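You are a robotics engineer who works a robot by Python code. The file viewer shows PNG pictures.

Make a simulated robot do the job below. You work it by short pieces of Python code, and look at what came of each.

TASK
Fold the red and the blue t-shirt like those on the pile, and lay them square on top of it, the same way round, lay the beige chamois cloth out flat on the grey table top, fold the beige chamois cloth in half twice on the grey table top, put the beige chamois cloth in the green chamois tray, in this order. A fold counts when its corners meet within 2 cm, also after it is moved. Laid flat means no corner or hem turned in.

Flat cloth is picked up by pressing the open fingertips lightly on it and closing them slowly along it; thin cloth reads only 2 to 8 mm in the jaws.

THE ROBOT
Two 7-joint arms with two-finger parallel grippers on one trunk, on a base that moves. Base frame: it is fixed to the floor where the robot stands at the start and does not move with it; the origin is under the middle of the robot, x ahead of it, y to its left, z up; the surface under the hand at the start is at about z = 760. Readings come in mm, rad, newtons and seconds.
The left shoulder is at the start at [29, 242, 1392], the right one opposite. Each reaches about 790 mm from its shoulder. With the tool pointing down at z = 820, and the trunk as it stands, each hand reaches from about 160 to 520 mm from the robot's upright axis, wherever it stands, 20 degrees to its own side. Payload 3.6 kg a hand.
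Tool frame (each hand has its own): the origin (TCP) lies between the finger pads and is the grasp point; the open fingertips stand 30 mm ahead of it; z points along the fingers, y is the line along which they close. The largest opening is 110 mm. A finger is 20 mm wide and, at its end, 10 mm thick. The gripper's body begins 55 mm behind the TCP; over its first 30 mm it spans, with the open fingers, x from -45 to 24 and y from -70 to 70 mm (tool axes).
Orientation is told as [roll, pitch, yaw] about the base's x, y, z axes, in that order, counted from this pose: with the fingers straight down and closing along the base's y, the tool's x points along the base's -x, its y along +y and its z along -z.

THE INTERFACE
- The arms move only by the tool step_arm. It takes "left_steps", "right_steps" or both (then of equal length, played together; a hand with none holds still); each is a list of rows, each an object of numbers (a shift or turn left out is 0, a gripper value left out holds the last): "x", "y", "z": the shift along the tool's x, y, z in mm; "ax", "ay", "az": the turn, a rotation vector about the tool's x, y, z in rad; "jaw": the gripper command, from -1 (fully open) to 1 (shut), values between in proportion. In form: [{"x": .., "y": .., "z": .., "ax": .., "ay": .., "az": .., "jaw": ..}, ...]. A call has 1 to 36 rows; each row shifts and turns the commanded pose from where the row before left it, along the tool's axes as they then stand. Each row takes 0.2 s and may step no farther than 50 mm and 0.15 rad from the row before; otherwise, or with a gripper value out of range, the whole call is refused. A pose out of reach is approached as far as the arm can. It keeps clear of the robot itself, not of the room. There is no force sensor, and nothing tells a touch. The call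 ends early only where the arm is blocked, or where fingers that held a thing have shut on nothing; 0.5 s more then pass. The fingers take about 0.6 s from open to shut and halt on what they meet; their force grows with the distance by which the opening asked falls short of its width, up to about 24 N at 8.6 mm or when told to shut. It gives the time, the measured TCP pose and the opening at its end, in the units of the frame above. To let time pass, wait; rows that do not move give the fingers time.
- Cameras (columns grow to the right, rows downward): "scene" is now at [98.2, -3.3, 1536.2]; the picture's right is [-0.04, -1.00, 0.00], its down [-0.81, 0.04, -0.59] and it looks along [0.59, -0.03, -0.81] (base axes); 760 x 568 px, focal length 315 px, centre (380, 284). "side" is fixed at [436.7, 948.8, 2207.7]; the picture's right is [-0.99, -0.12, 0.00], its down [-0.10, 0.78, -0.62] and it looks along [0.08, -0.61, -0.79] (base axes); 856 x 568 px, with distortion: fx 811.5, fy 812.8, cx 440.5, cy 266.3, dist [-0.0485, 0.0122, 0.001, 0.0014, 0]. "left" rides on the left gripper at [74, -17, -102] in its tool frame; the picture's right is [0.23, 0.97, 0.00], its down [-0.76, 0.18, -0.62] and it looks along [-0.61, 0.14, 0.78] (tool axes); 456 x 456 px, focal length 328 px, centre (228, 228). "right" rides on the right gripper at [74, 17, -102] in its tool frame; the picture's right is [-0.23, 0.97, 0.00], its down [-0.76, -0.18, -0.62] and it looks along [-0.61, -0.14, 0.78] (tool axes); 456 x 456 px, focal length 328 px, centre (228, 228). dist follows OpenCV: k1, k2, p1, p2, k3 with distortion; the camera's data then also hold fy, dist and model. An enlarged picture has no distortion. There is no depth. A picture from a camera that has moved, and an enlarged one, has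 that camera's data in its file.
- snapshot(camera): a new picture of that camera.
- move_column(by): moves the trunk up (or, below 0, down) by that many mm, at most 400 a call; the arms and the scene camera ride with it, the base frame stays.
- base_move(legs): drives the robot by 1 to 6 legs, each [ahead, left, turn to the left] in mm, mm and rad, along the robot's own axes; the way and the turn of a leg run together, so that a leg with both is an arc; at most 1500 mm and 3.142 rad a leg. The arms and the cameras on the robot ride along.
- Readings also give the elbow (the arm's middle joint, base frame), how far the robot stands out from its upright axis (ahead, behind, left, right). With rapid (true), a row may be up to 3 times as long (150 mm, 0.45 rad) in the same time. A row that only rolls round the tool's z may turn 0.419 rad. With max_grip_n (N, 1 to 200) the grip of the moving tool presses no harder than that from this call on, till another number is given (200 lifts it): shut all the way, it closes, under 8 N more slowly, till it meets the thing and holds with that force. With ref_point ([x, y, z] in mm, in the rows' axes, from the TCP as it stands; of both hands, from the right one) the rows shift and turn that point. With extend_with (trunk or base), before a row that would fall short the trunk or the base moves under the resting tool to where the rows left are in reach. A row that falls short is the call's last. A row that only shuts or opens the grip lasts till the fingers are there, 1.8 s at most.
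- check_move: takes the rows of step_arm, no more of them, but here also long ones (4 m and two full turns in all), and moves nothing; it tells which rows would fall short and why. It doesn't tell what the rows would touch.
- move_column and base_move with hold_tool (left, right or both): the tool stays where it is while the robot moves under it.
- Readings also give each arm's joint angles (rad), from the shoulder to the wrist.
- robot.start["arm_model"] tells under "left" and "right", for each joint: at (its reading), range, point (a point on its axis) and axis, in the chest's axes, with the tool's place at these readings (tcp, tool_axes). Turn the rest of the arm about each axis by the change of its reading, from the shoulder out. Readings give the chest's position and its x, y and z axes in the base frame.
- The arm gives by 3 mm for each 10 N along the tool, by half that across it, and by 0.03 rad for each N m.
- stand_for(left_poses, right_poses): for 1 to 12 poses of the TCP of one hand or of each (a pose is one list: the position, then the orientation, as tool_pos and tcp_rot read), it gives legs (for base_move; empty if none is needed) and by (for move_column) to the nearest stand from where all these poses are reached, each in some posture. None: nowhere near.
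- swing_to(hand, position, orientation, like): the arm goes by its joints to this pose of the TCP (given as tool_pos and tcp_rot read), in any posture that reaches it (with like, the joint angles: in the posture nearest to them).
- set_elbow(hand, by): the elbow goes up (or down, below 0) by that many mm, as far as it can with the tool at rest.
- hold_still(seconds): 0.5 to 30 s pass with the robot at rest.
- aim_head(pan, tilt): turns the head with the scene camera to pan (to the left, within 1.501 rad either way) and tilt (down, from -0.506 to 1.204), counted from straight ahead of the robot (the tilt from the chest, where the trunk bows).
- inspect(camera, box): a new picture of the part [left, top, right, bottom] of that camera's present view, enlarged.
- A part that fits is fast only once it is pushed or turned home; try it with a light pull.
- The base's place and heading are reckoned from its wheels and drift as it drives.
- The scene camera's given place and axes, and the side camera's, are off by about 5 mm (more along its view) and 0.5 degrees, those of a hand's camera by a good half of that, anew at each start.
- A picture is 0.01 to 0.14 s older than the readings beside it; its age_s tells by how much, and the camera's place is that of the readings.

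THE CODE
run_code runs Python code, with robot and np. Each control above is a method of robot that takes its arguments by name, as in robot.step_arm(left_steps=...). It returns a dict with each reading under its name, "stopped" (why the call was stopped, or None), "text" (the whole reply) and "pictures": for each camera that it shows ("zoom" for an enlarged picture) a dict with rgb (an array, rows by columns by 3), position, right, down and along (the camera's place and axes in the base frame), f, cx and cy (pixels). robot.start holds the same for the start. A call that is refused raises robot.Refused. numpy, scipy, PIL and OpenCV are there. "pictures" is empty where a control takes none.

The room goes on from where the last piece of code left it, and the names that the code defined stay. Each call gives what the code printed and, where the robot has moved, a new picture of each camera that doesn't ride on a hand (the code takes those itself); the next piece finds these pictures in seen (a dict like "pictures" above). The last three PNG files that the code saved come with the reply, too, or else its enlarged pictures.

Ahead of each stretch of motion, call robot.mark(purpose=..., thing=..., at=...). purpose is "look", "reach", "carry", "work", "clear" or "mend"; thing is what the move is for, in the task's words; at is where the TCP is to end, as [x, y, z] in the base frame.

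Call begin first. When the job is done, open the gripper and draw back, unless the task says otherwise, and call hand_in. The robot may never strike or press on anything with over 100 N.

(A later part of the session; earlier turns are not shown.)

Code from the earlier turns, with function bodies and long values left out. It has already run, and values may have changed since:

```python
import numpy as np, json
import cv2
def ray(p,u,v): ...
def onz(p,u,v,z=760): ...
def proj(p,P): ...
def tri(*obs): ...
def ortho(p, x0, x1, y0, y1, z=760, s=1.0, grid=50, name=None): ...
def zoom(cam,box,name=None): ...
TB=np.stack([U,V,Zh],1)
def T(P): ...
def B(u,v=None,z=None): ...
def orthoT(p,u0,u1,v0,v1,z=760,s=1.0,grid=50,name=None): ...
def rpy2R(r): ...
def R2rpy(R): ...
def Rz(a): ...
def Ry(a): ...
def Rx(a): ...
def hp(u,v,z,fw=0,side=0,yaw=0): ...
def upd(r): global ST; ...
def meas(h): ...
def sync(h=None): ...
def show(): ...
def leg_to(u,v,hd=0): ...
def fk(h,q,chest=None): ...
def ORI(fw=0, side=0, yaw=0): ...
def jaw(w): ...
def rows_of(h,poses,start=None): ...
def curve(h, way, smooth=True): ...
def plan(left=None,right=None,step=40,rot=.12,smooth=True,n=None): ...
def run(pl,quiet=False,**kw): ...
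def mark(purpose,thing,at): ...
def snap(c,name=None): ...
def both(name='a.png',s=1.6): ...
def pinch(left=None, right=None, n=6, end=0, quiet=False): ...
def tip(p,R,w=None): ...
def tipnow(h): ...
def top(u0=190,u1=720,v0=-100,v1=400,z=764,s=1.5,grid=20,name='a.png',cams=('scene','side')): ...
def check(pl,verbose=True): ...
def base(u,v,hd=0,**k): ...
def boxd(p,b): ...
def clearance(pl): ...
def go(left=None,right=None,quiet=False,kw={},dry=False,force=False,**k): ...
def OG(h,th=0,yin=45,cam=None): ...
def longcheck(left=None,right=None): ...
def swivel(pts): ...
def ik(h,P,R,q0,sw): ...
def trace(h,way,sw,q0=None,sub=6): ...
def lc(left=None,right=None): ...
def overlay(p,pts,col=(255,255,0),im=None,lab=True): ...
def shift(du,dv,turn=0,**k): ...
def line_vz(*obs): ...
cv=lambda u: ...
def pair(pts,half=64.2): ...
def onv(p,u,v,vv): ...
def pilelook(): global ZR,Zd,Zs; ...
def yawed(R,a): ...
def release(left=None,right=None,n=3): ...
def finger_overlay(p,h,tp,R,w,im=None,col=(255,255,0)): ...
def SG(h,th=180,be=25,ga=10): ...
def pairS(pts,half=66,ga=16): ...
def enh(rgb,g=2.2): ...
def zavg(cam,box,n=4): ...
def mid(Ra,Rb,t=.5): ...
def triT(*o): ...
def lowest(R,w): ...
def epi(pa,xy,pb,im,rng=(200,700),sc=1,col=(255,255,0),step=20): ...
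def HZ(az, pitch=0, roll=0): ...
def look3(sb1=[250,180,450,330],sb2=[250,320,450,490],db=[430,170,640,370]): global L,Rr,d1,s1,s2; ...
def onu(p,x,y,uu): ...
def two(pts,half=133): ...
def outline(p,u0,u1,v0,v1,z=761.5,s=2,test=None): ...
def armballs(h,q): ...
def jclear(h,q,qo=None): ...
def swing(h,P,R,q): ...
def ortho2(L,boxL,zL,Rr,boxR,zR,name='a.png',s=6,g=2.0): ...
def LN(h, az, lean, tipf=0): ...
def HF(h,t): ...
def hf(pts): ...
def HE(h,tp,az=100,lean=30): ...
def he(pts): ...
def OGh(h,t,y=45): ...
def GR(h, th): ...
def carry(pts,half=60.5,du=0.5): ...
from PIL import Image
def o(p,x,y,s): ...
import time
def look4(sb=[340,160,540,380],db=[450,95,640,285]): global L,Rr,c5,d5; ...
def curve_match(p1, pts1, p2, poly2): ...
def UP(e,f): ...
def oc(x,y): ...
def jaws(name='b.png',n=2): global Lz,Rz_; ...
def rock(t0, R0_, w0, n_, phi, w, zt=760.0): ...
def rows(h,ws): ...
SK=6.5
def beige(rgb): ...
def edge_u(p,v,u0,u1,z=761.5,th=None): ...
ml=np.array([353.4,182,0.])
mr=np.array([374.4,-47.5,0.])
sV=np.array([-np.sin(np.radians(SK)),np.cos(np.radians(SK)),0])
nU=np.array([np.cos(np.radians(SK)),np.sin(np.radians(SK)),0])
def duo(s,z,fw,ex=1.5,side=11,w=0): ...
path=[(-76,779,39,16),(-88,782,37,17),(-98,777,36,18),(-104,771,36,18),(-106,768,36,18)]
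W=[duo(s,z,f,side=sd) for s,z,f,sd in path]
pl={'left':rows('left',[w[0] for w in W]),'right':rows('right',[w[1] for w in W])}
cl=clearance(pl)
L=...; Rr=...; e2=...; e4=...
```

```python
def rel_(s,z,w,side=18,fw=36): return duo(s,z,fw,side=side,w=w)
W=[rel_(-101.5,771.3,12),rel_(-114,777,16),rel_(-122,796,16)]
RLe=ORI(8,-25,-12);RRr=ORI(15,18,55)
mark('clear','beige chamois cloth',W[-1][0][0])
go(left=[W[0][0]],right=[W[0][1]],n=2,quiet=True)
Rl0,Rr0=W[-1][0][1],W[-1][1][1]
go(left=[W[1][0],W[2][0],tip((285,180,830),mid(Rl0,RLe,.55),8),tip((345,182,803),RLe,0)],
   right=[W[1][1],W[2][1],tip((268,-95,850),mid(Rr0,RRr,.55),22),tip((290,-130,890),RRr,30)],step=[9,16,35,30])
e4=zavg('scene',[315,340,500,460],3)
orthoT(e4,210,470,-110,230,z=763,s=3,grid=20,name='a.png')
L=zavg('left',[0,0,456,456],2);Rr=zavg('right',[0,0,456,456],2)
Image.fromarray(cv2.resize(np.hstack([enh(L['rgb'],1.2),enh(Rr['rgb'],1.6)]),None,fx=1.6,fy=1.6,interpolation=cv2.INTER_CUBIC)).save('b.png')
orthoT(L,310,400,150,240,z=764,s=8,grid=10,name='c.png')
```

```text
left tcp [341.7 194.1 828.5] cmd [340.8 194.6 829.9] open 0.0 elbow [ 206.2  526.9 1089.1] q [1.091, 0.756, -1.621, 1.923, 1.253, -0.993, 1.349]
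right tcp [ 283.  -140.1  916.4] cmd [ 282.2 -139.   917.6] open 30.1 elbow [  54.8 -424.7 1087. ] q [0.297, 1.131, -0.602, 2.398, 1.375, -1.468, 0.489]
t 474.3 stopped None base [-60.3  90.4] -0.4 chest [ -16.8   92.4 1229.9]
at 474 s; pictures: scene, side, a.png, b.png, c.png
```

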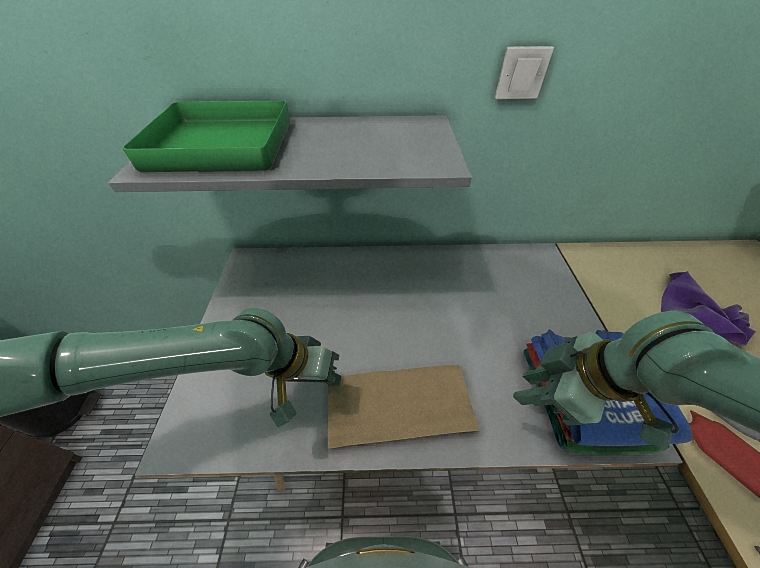

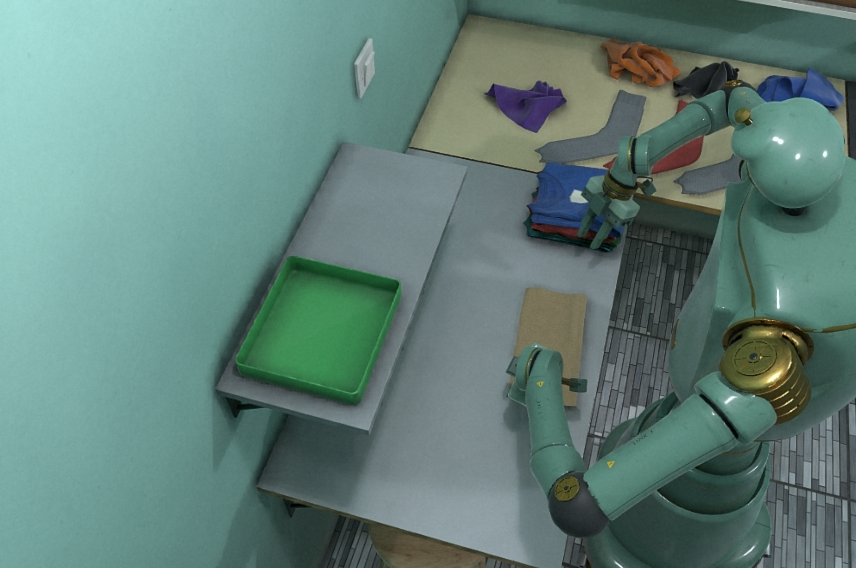

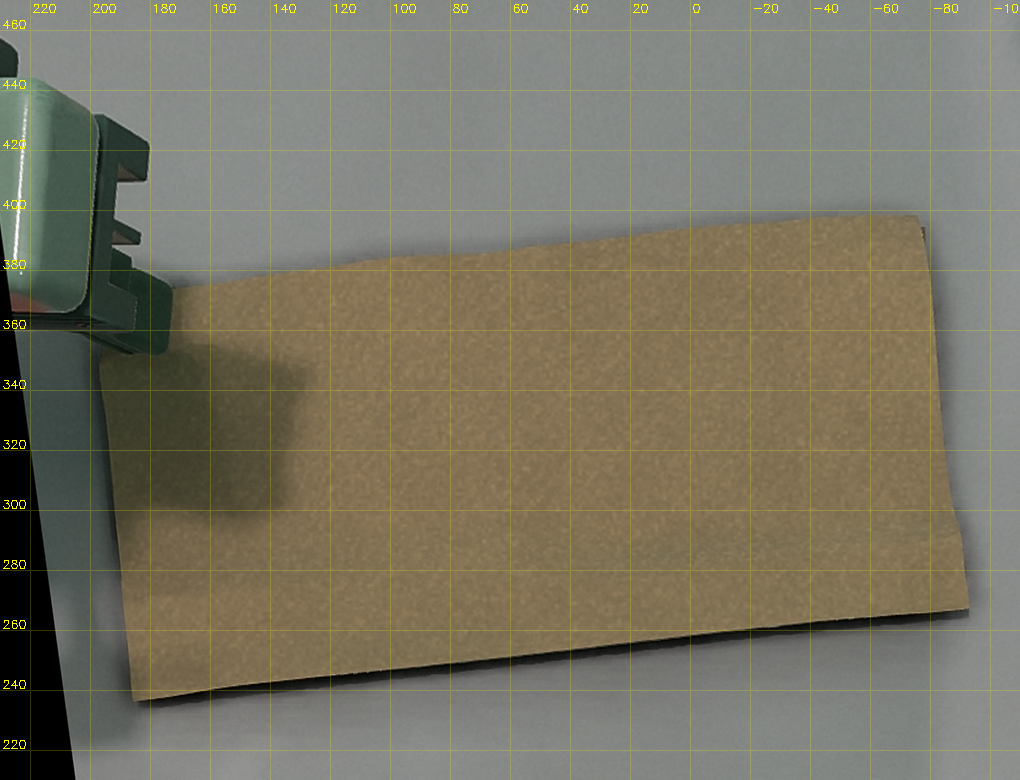

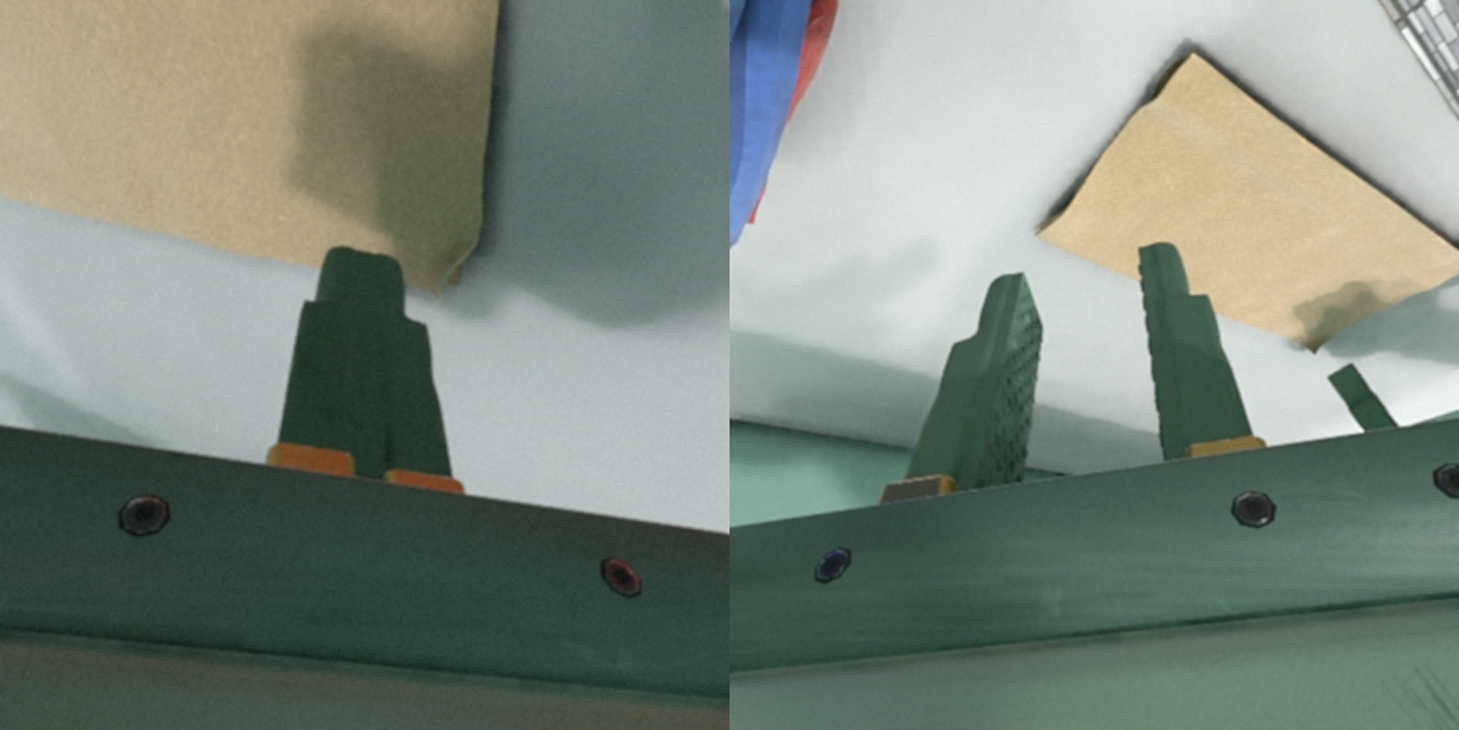

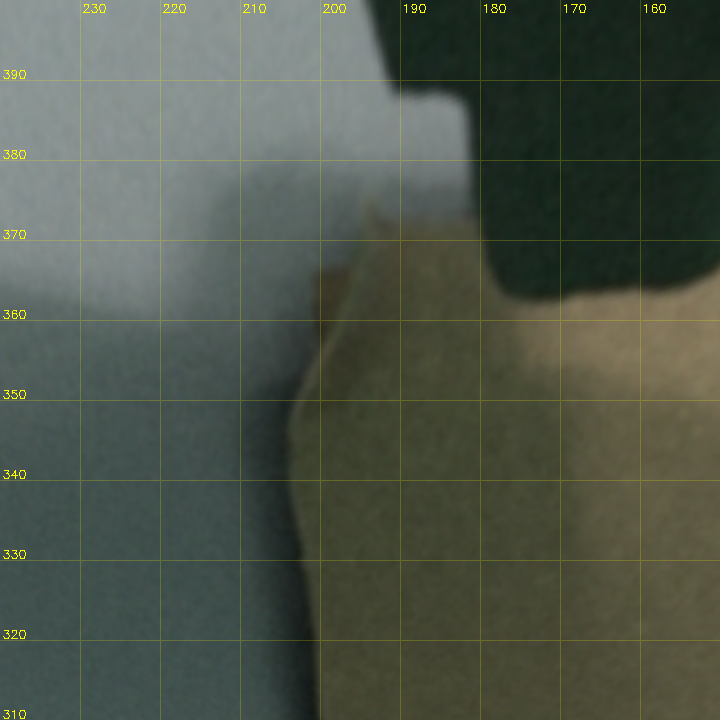

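```python
mark('work','beige chamois cloth',tip((362,197,761.5),RLe)[0])
go(left=[tip((358,178,776),RLe,0),tip((361,189,770),RLe,0),tip((362,196,768),RLe,0),tip((362,196.5,761),RLe,0)],step=[20,9,6,4],quiet=True)
Lp=zavg('left',[170,100,310,240],2)
R2=yawed(ORI(10,0,0),6.2)
mark('reach','beige chamois cloth',tip((315,60.5,760),R2)[0])
go(left=[tip((362,196.5,782),RLe,0),tip((335,120,806),mid(RLe,R2,.6),28),tip((314,62,794),R2,40)],step=[12,35,28])
e4=zavg('scene',[315,340,500,460],3)
orthoT(e4,210,470,-110,230,z=764,s=3,grid=20,name='a.png')
L=zavg('left',[0,0,456,456],2);Rr=zavg('right',[0,0,456,456],2)
Image.fromarray(cv2.resize(np.hstack([enh(L['rgb'],1.2),enh(Rr['rgb'],1.6)]),None,fx=1.6,fy=1.6,interpolation=cv2.INTER_CUBIC)).save('b.png')
e2=zavg('side',[495,372,545,408],3);Image.fromarray(np.hstack([cv2.resize(enh(Lp['rgb'],1.5),(569,569)),enh(e2['rgb'],1.6)])).save('c.png')
```

```text
left tcp [309.1  61.1 821.5] cmd [308.8  61.4 823.5] open 39.9 elbow [ 272.9  340.9 1070.2] q [1.169, 0.113, -1.754, 1.67, 1.388, -1.731, 2.313]
right tcp [ 283.  -140.1  916.2] cmd [ 282.2 -139.   917.6] open 30.1 elbow [  54.4 -423.6 1087.1] q [0.295, 1.129, -0.604, 2.396, 1.372, -1.466, 0.487]
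t 478.3 stopped None base [-60.3  90.4] -0.4 chest [ -17.    92.2 1230.5]
at 478 s; pictures: scene, side, a.png, b.png, c.png
```

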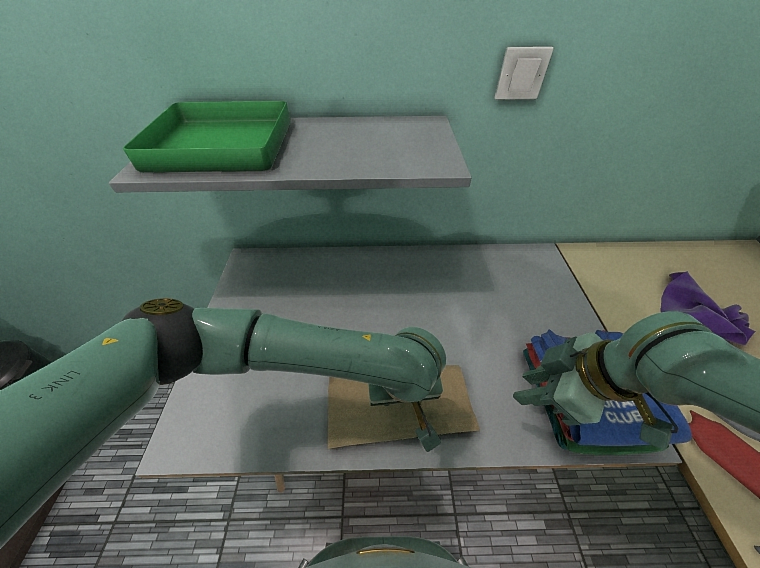

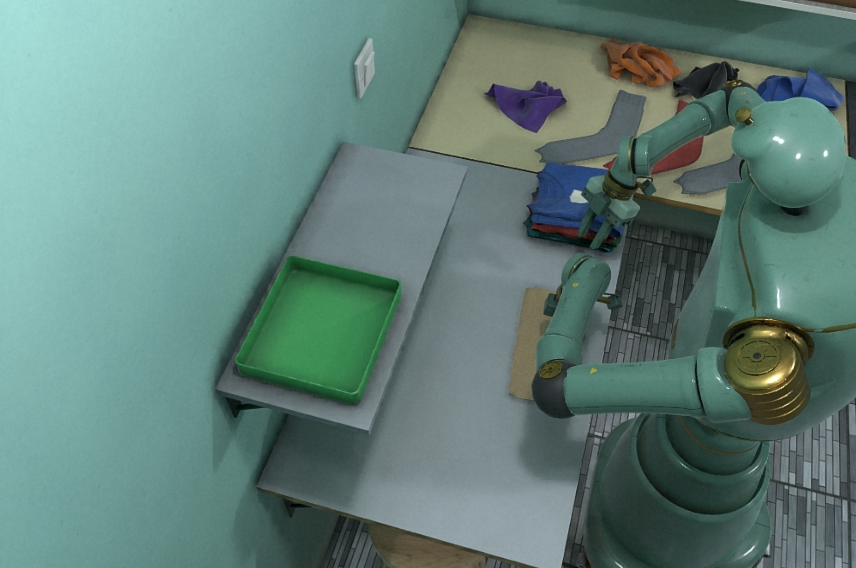

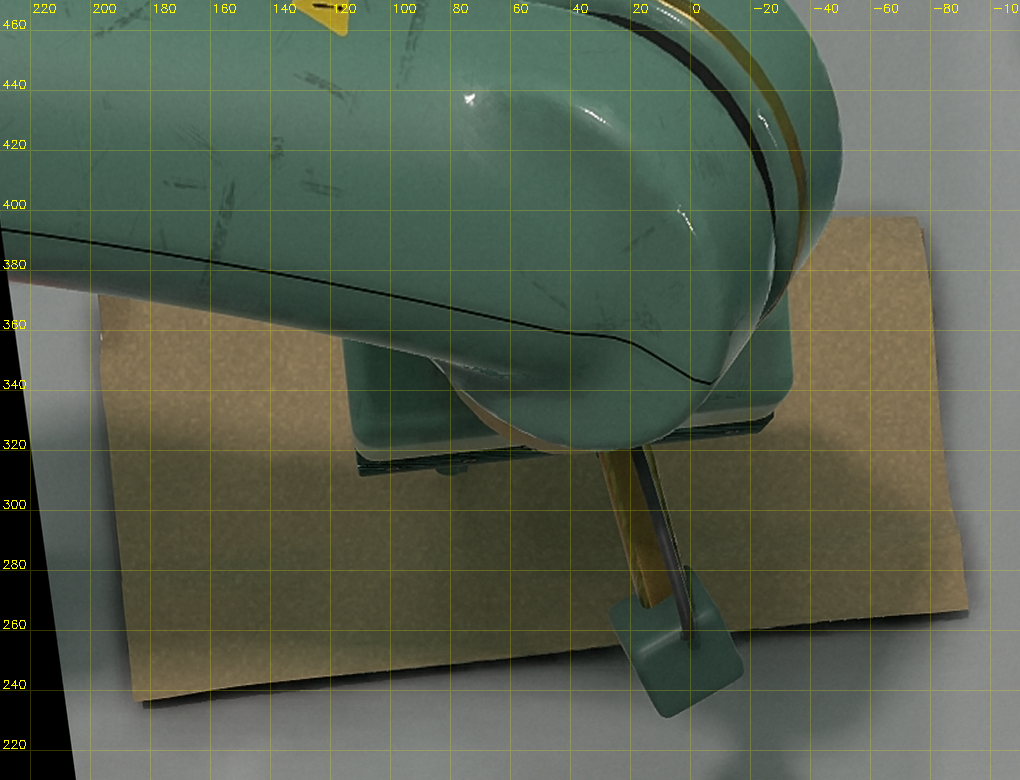

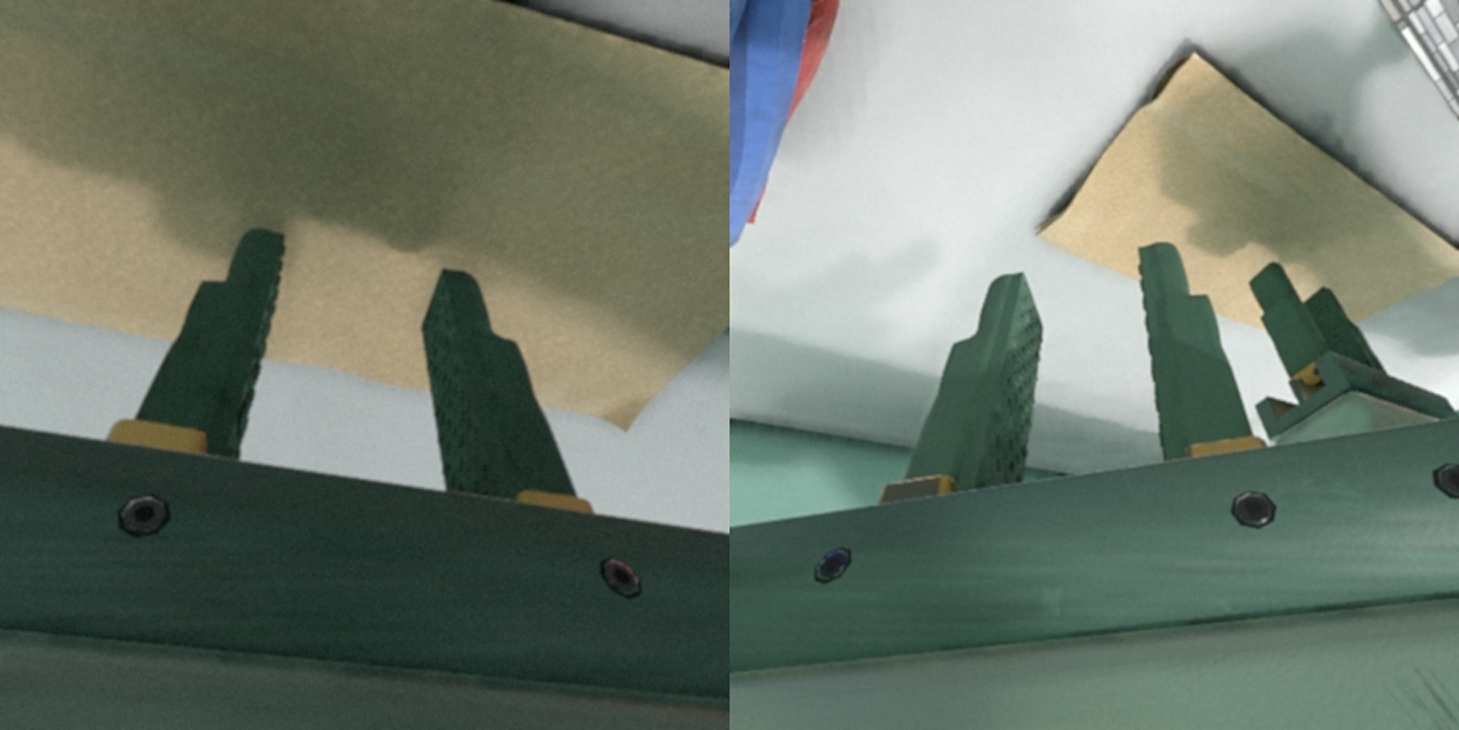

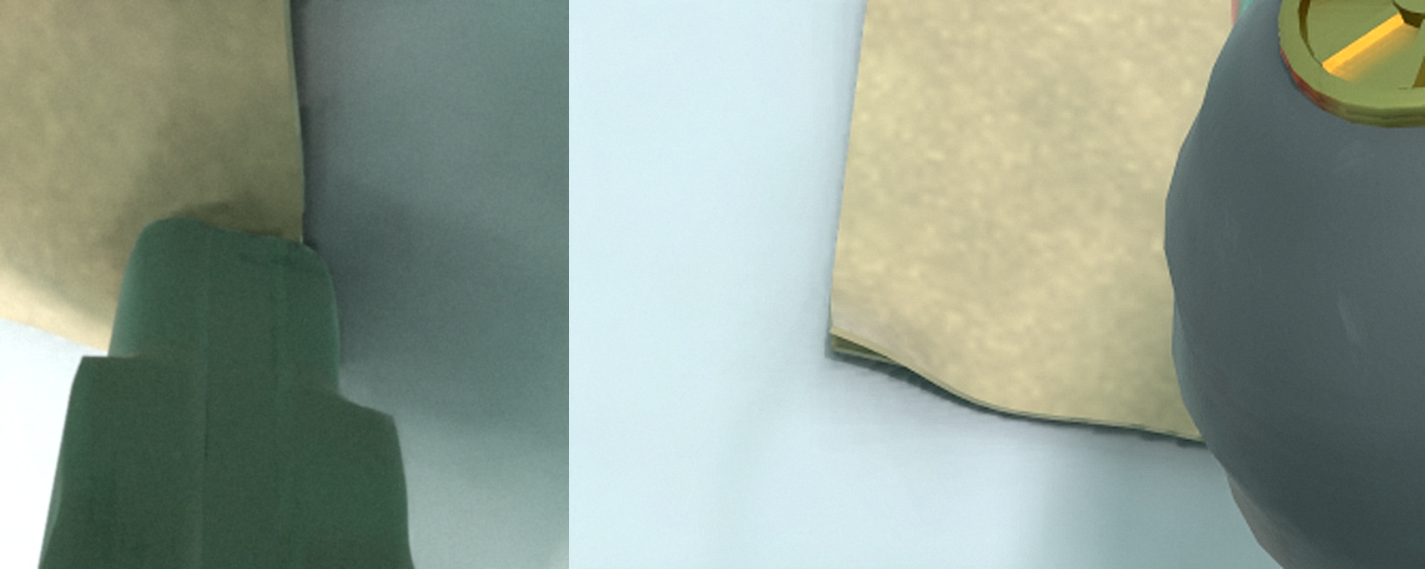

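```python
s5=zavg('scene',[355,380,455,460],4)
P,R=meas('left');print(T(P+30*R[:,2]),(R.T@TB).round(4))
im=enh(s5['rgb'],2.2).copy()
for c in [(24,0,-55),(24,70,-55),(24,-70,-55),(24,60,-55),(24,-60,-55),(74,-17,-102),(10,30,30),(10,20,30),(10,-20,30),(10,-30,30)]:
    q=proj(s5,P+R@np.array(c,float))[0];cv2.circle(im,(int(round(q[0])),int(round(q[1]))),2,(255,255,0),-1);print(c,q.round(1))
Image.fromarray(cv2.resize(im,None,fx=1.8,fy=1.8,interpolation=cv2.INTER_CUBIC)).save('a.png')
orthoT(L,220,420,-40,230,z=765,s=4,grid=10,name='b.png')
```

```text
[314.4  61.6 792. ] [[-0.9789 -0.1051 -0.1751]
 [-0.1064  0.9943 -0.002 ]
 [ 0.1743  0.0167 -0.9845]]
(24, 0, -55) [354.9 167.8]
(24, 70, -55) [ 46.8 201.4]
(24, -70, -55) [657.2 134.9]
(24, 60, -55) [ 91.2 196.5]
(24, -60, -55) [614.3 139.6]
(74, -17, -102) [493.1 376.4]
(10, 30, 30) [209.7 187.6]
(10, 20, 30) [247.6 183.4]
(10, -20, 30) [398.4 167. ]
(10, -30, 30) [435.9 162.9]
at 478 s; pictures: a.png, b.png
```

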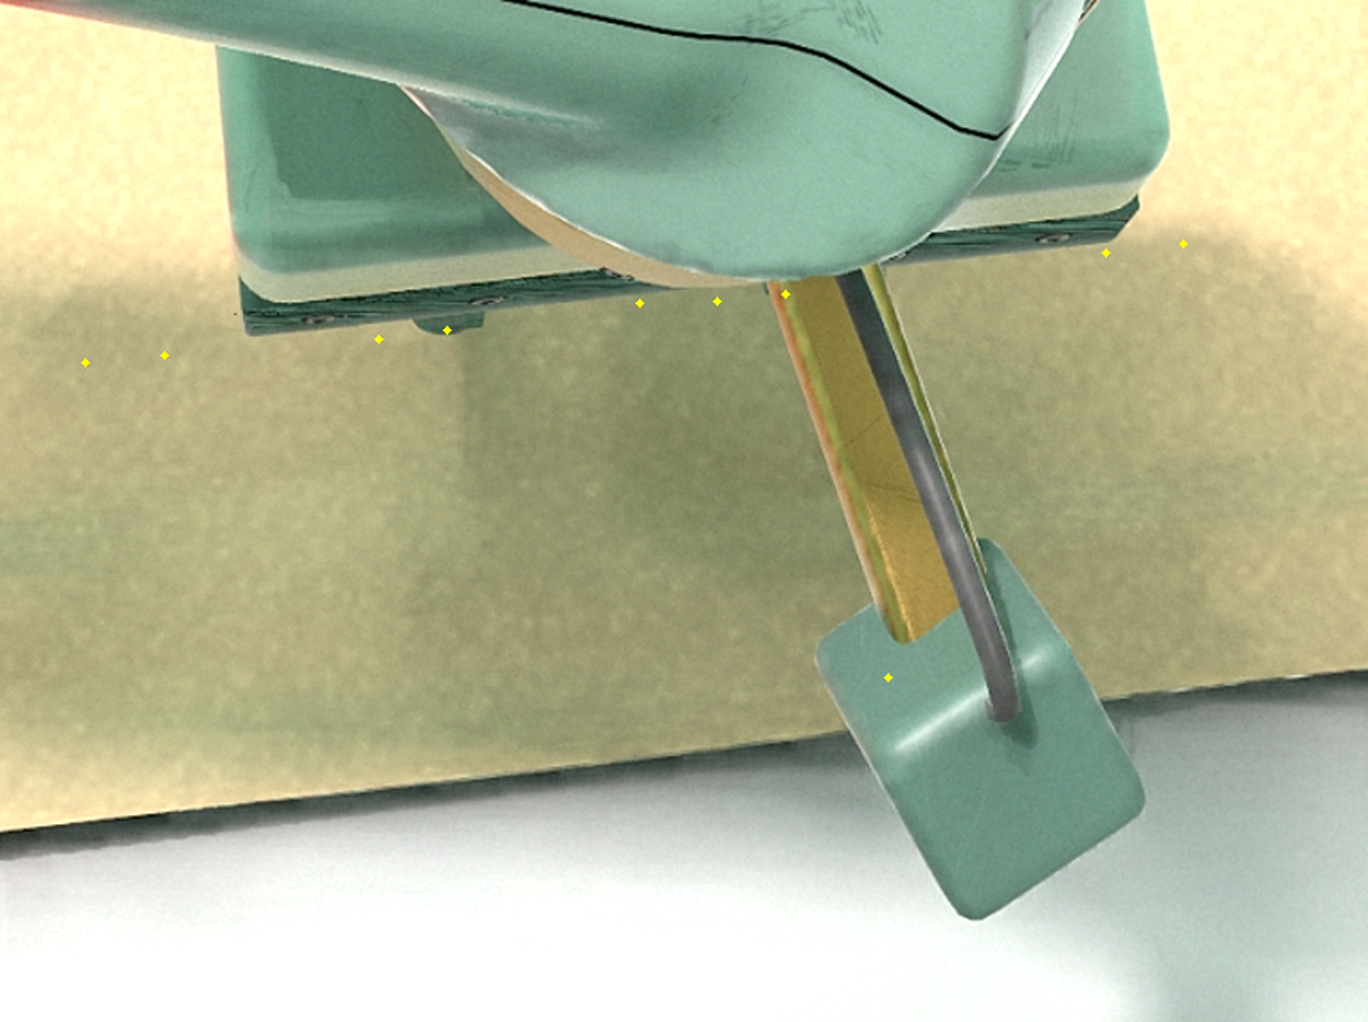

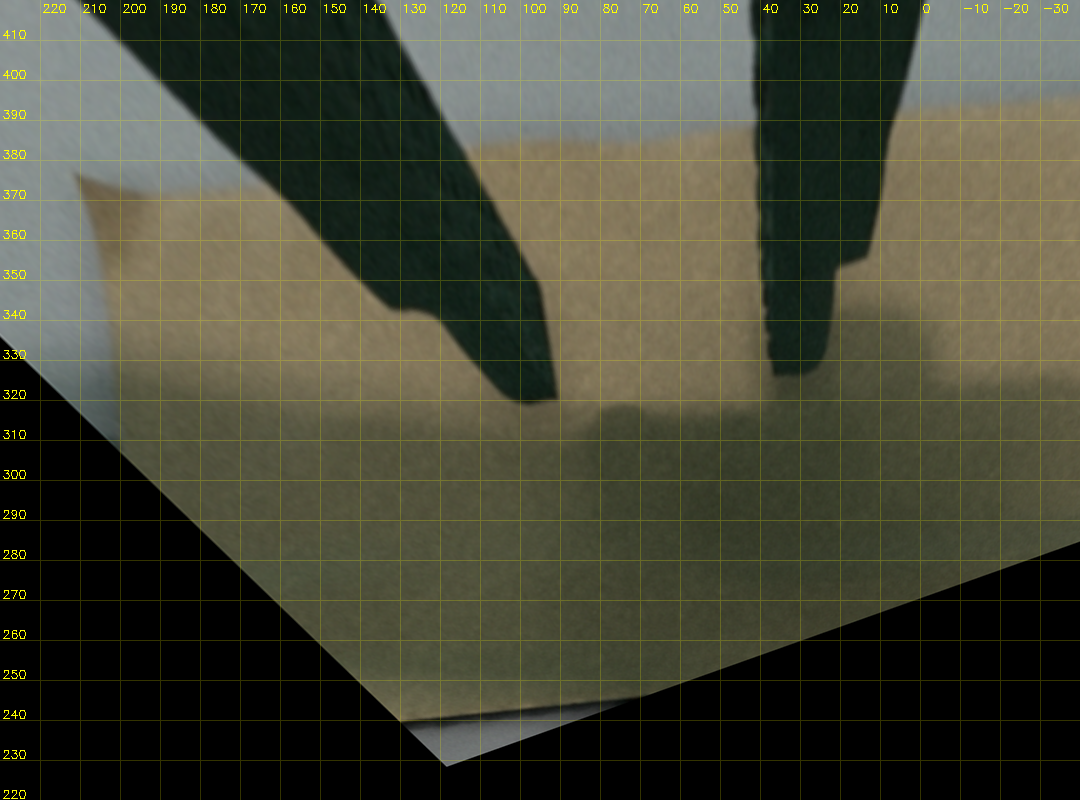

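```python
R2=yawed(ORI(3,0,0),6.0);m2=np.array([317,59.4,0.])
mark('reach','beige chamois cloth',tip(m2+[0,0,758.5],R2)[0])
go(left=[tip(m2+[0,0,772],R2,40),tip(m2+[0,0,758.5],R2,40)],step=[14,6])
La=snap('left')
mark('work','beige chamois cloth',tip(m2+[0,0,758.5],R2)[0])
pinch(left=True,n=8)
e5=zavg('scene',[315,340,500,460],3)
orthoT(e5,210,470,-110,230,z=764,s=3,grid=20,name='a.png')
L=zavg('left',[0,0,456,456],2);Rr=zavg('right',[150,0,456,260],2)
Image.fromarray(cv2.resize(np.hstack([enh(L['rgb'],1.3),enh(Rr['rgb'],1.6)]),None,fx=1.6,fy=1.6,interpolation=cv2.INTER_CUBIC)).save('b.png')
e2=zavg('side',[475,270,625,415],3);Image.fromarray(cv2.resize(enh(e2['rgb'],1.6),None,fx=1.5,fy=1.5,interpolation=cv2.INTER_CUBIC)).save('c.png')
```

```text
left tcp [315.4  58.5 789.9] cmd [315.4  59.2 788.5] open 39.9 elbow [ 263.   333.5 1055.9] q [1.11, 0.087, -1.717, 1.492, 1.436, -1.63, 2.115]
right tcp [ 282.5 -139.9  916.5] cmd [ 282.2 -139.   917.6] open 30.1 elbow [  54.4 -423.6 1087.1] q [0.295, 1.127, -0.604, 2.396, 1.372, -1.466, 0.487]
t 479.4 stopped None base [-60.3  90.4] -0.4 chest [ -17.5   92.5 1230.8]
left tcp [316.1  57.9 789.9] cmd [315.4  59.2 788.5] open 7.0 elbow [ 263.8  333.4 1054.9] q [1.11, 0.089, -1.712, 1.489, 1.442, -1.625, 2.103]
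right tcp [ 282.6 -140.   916.4] cmd [ 282.2 -139.   917.6] open 30.1 elbow [  54.4 -423.6 1087.1] q [0.295, 1.129, -0.604, 2.396, 1.372, -1.466, 0.487]
t 487.8 stopped None base [-60.3  90.4] -0.4 chest [ -17.2   92.4 1230.6]
at 488 s; pictures: scene, side, a.png, b.png, c.png
```

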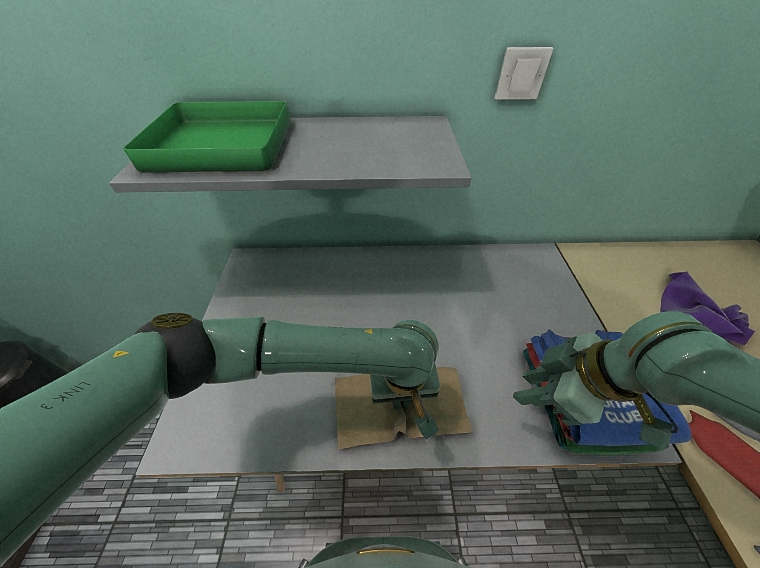

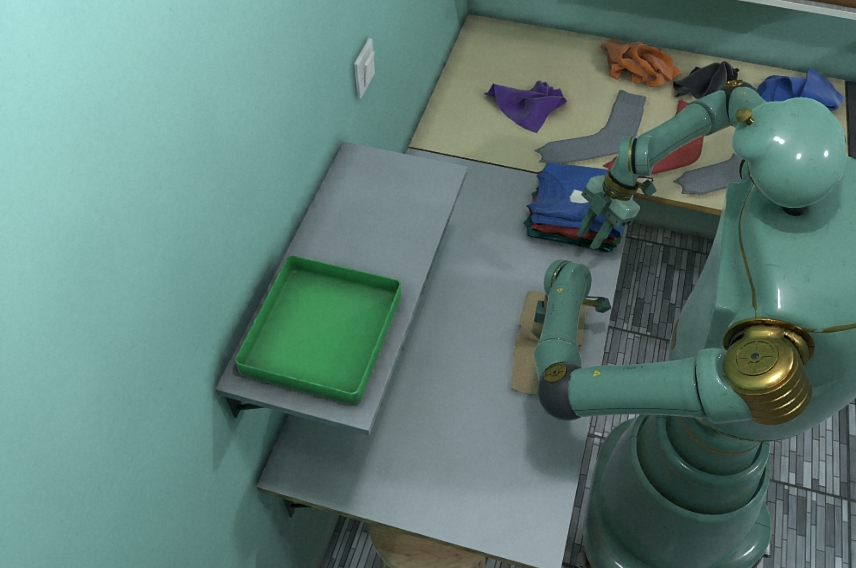

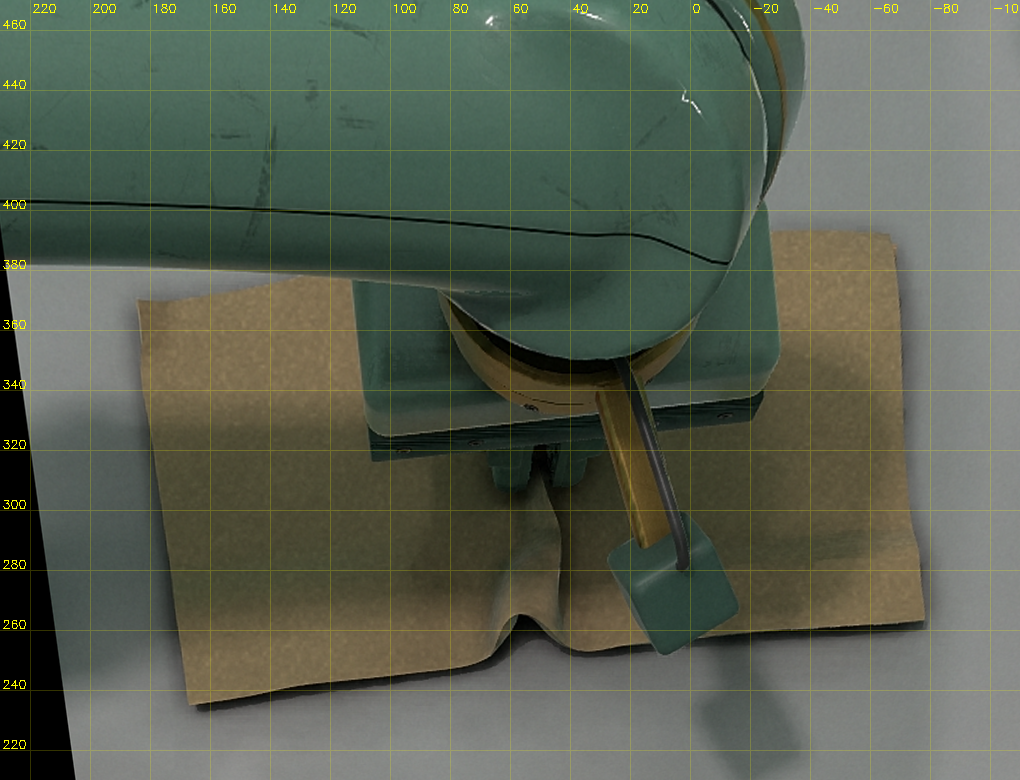

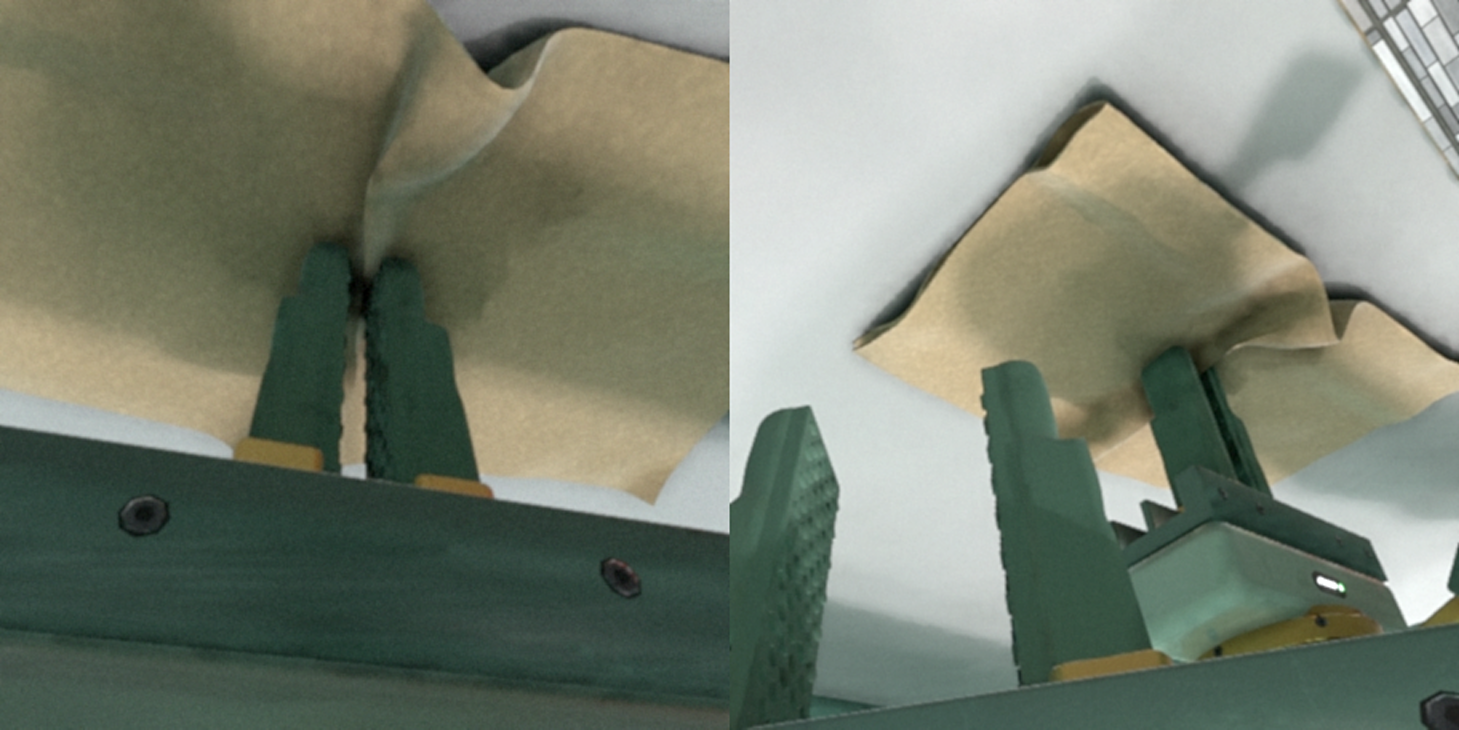

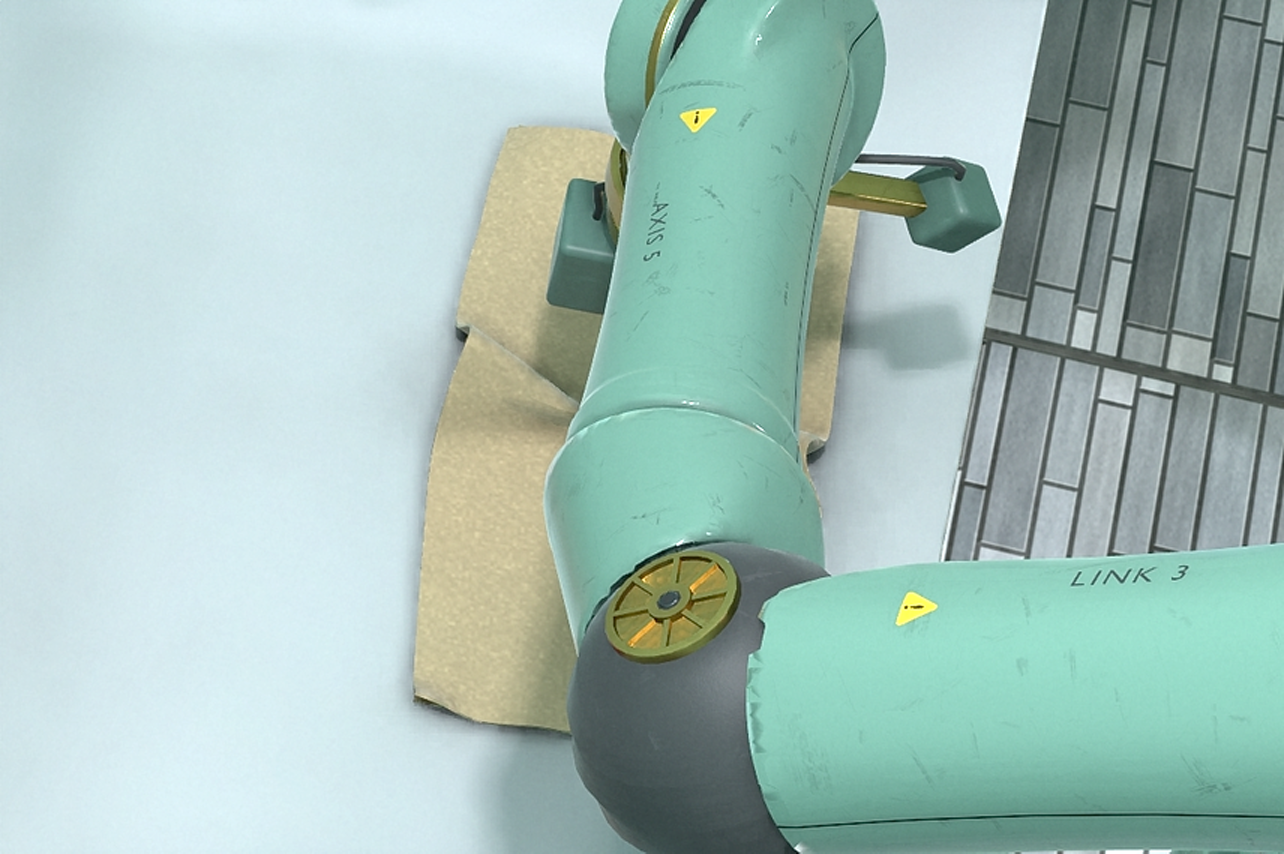

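```python
sV=np.array([-np.sin(np.radians(6)),np.cos(np.radians(6)),0])
def one(s,z,sd,w=0,fw=3): return tip(m2+s*sV+[0,0,z],yawed(ORI(fw,-sd,0),6.0),w)
W=[one(0,790,0),one(0,855,0),one(0,895,3),one(0,905,8)]
mark('work','beige chamois cloth',W[-1][0])
go(left=W,step=[18,28,22,12])
time.sleep(1.2)
L=snap('left');Rr=snap('right')
Image.fromarray(cv2.resize(np.hstack([enh(L['rgb'],1.3),enh(Rr['rgb'],1.6)]),None,fx=1.6,fy=1.6,interpolation=cv2.INTER_CUBIC)).save('b.png')
e4=zoom('scene',[330,330,480,440]);Image.fromarray(cv2.resize(enh(e4['rgb'],1.8),None,fx=1.5,fy=1.5,interpolation=cv2.INTER_CUBIC)).save('a.png')
e2=zoom('side',[475,250,625,400]);Image.fromarray(cv2.resize(enh(e2['rgb'],1.6),None,fx=1.5,fy=1.5,interpolation=cv2.INTER_CUBIC)).save('c.png')
```

```text
left tcp [315.4  63.2 933.2] cmd [315.   63.4 934.7] open 5.6 elbow [ 295.5  377.7 1126. ] q [1.347, 0.232, -1.581, 1.88, 1.693, -1.756, 2.3]
right tcp [ 283.  -140.   916.2] cmd [ 282.2 -139.   917.6] open 30.1 elbow [  54.4 -423.6 1087.1] q [0.295, 1.129, -0.604, 2.396, 1.372, -1.466, 0.487]
t 489.7 stopped None base [-60.3  90.4] -0.4 chest [ -17.    92.5 1230.5]
at 492 s; pictures: scene, side, b.png, a.png, c.png
```

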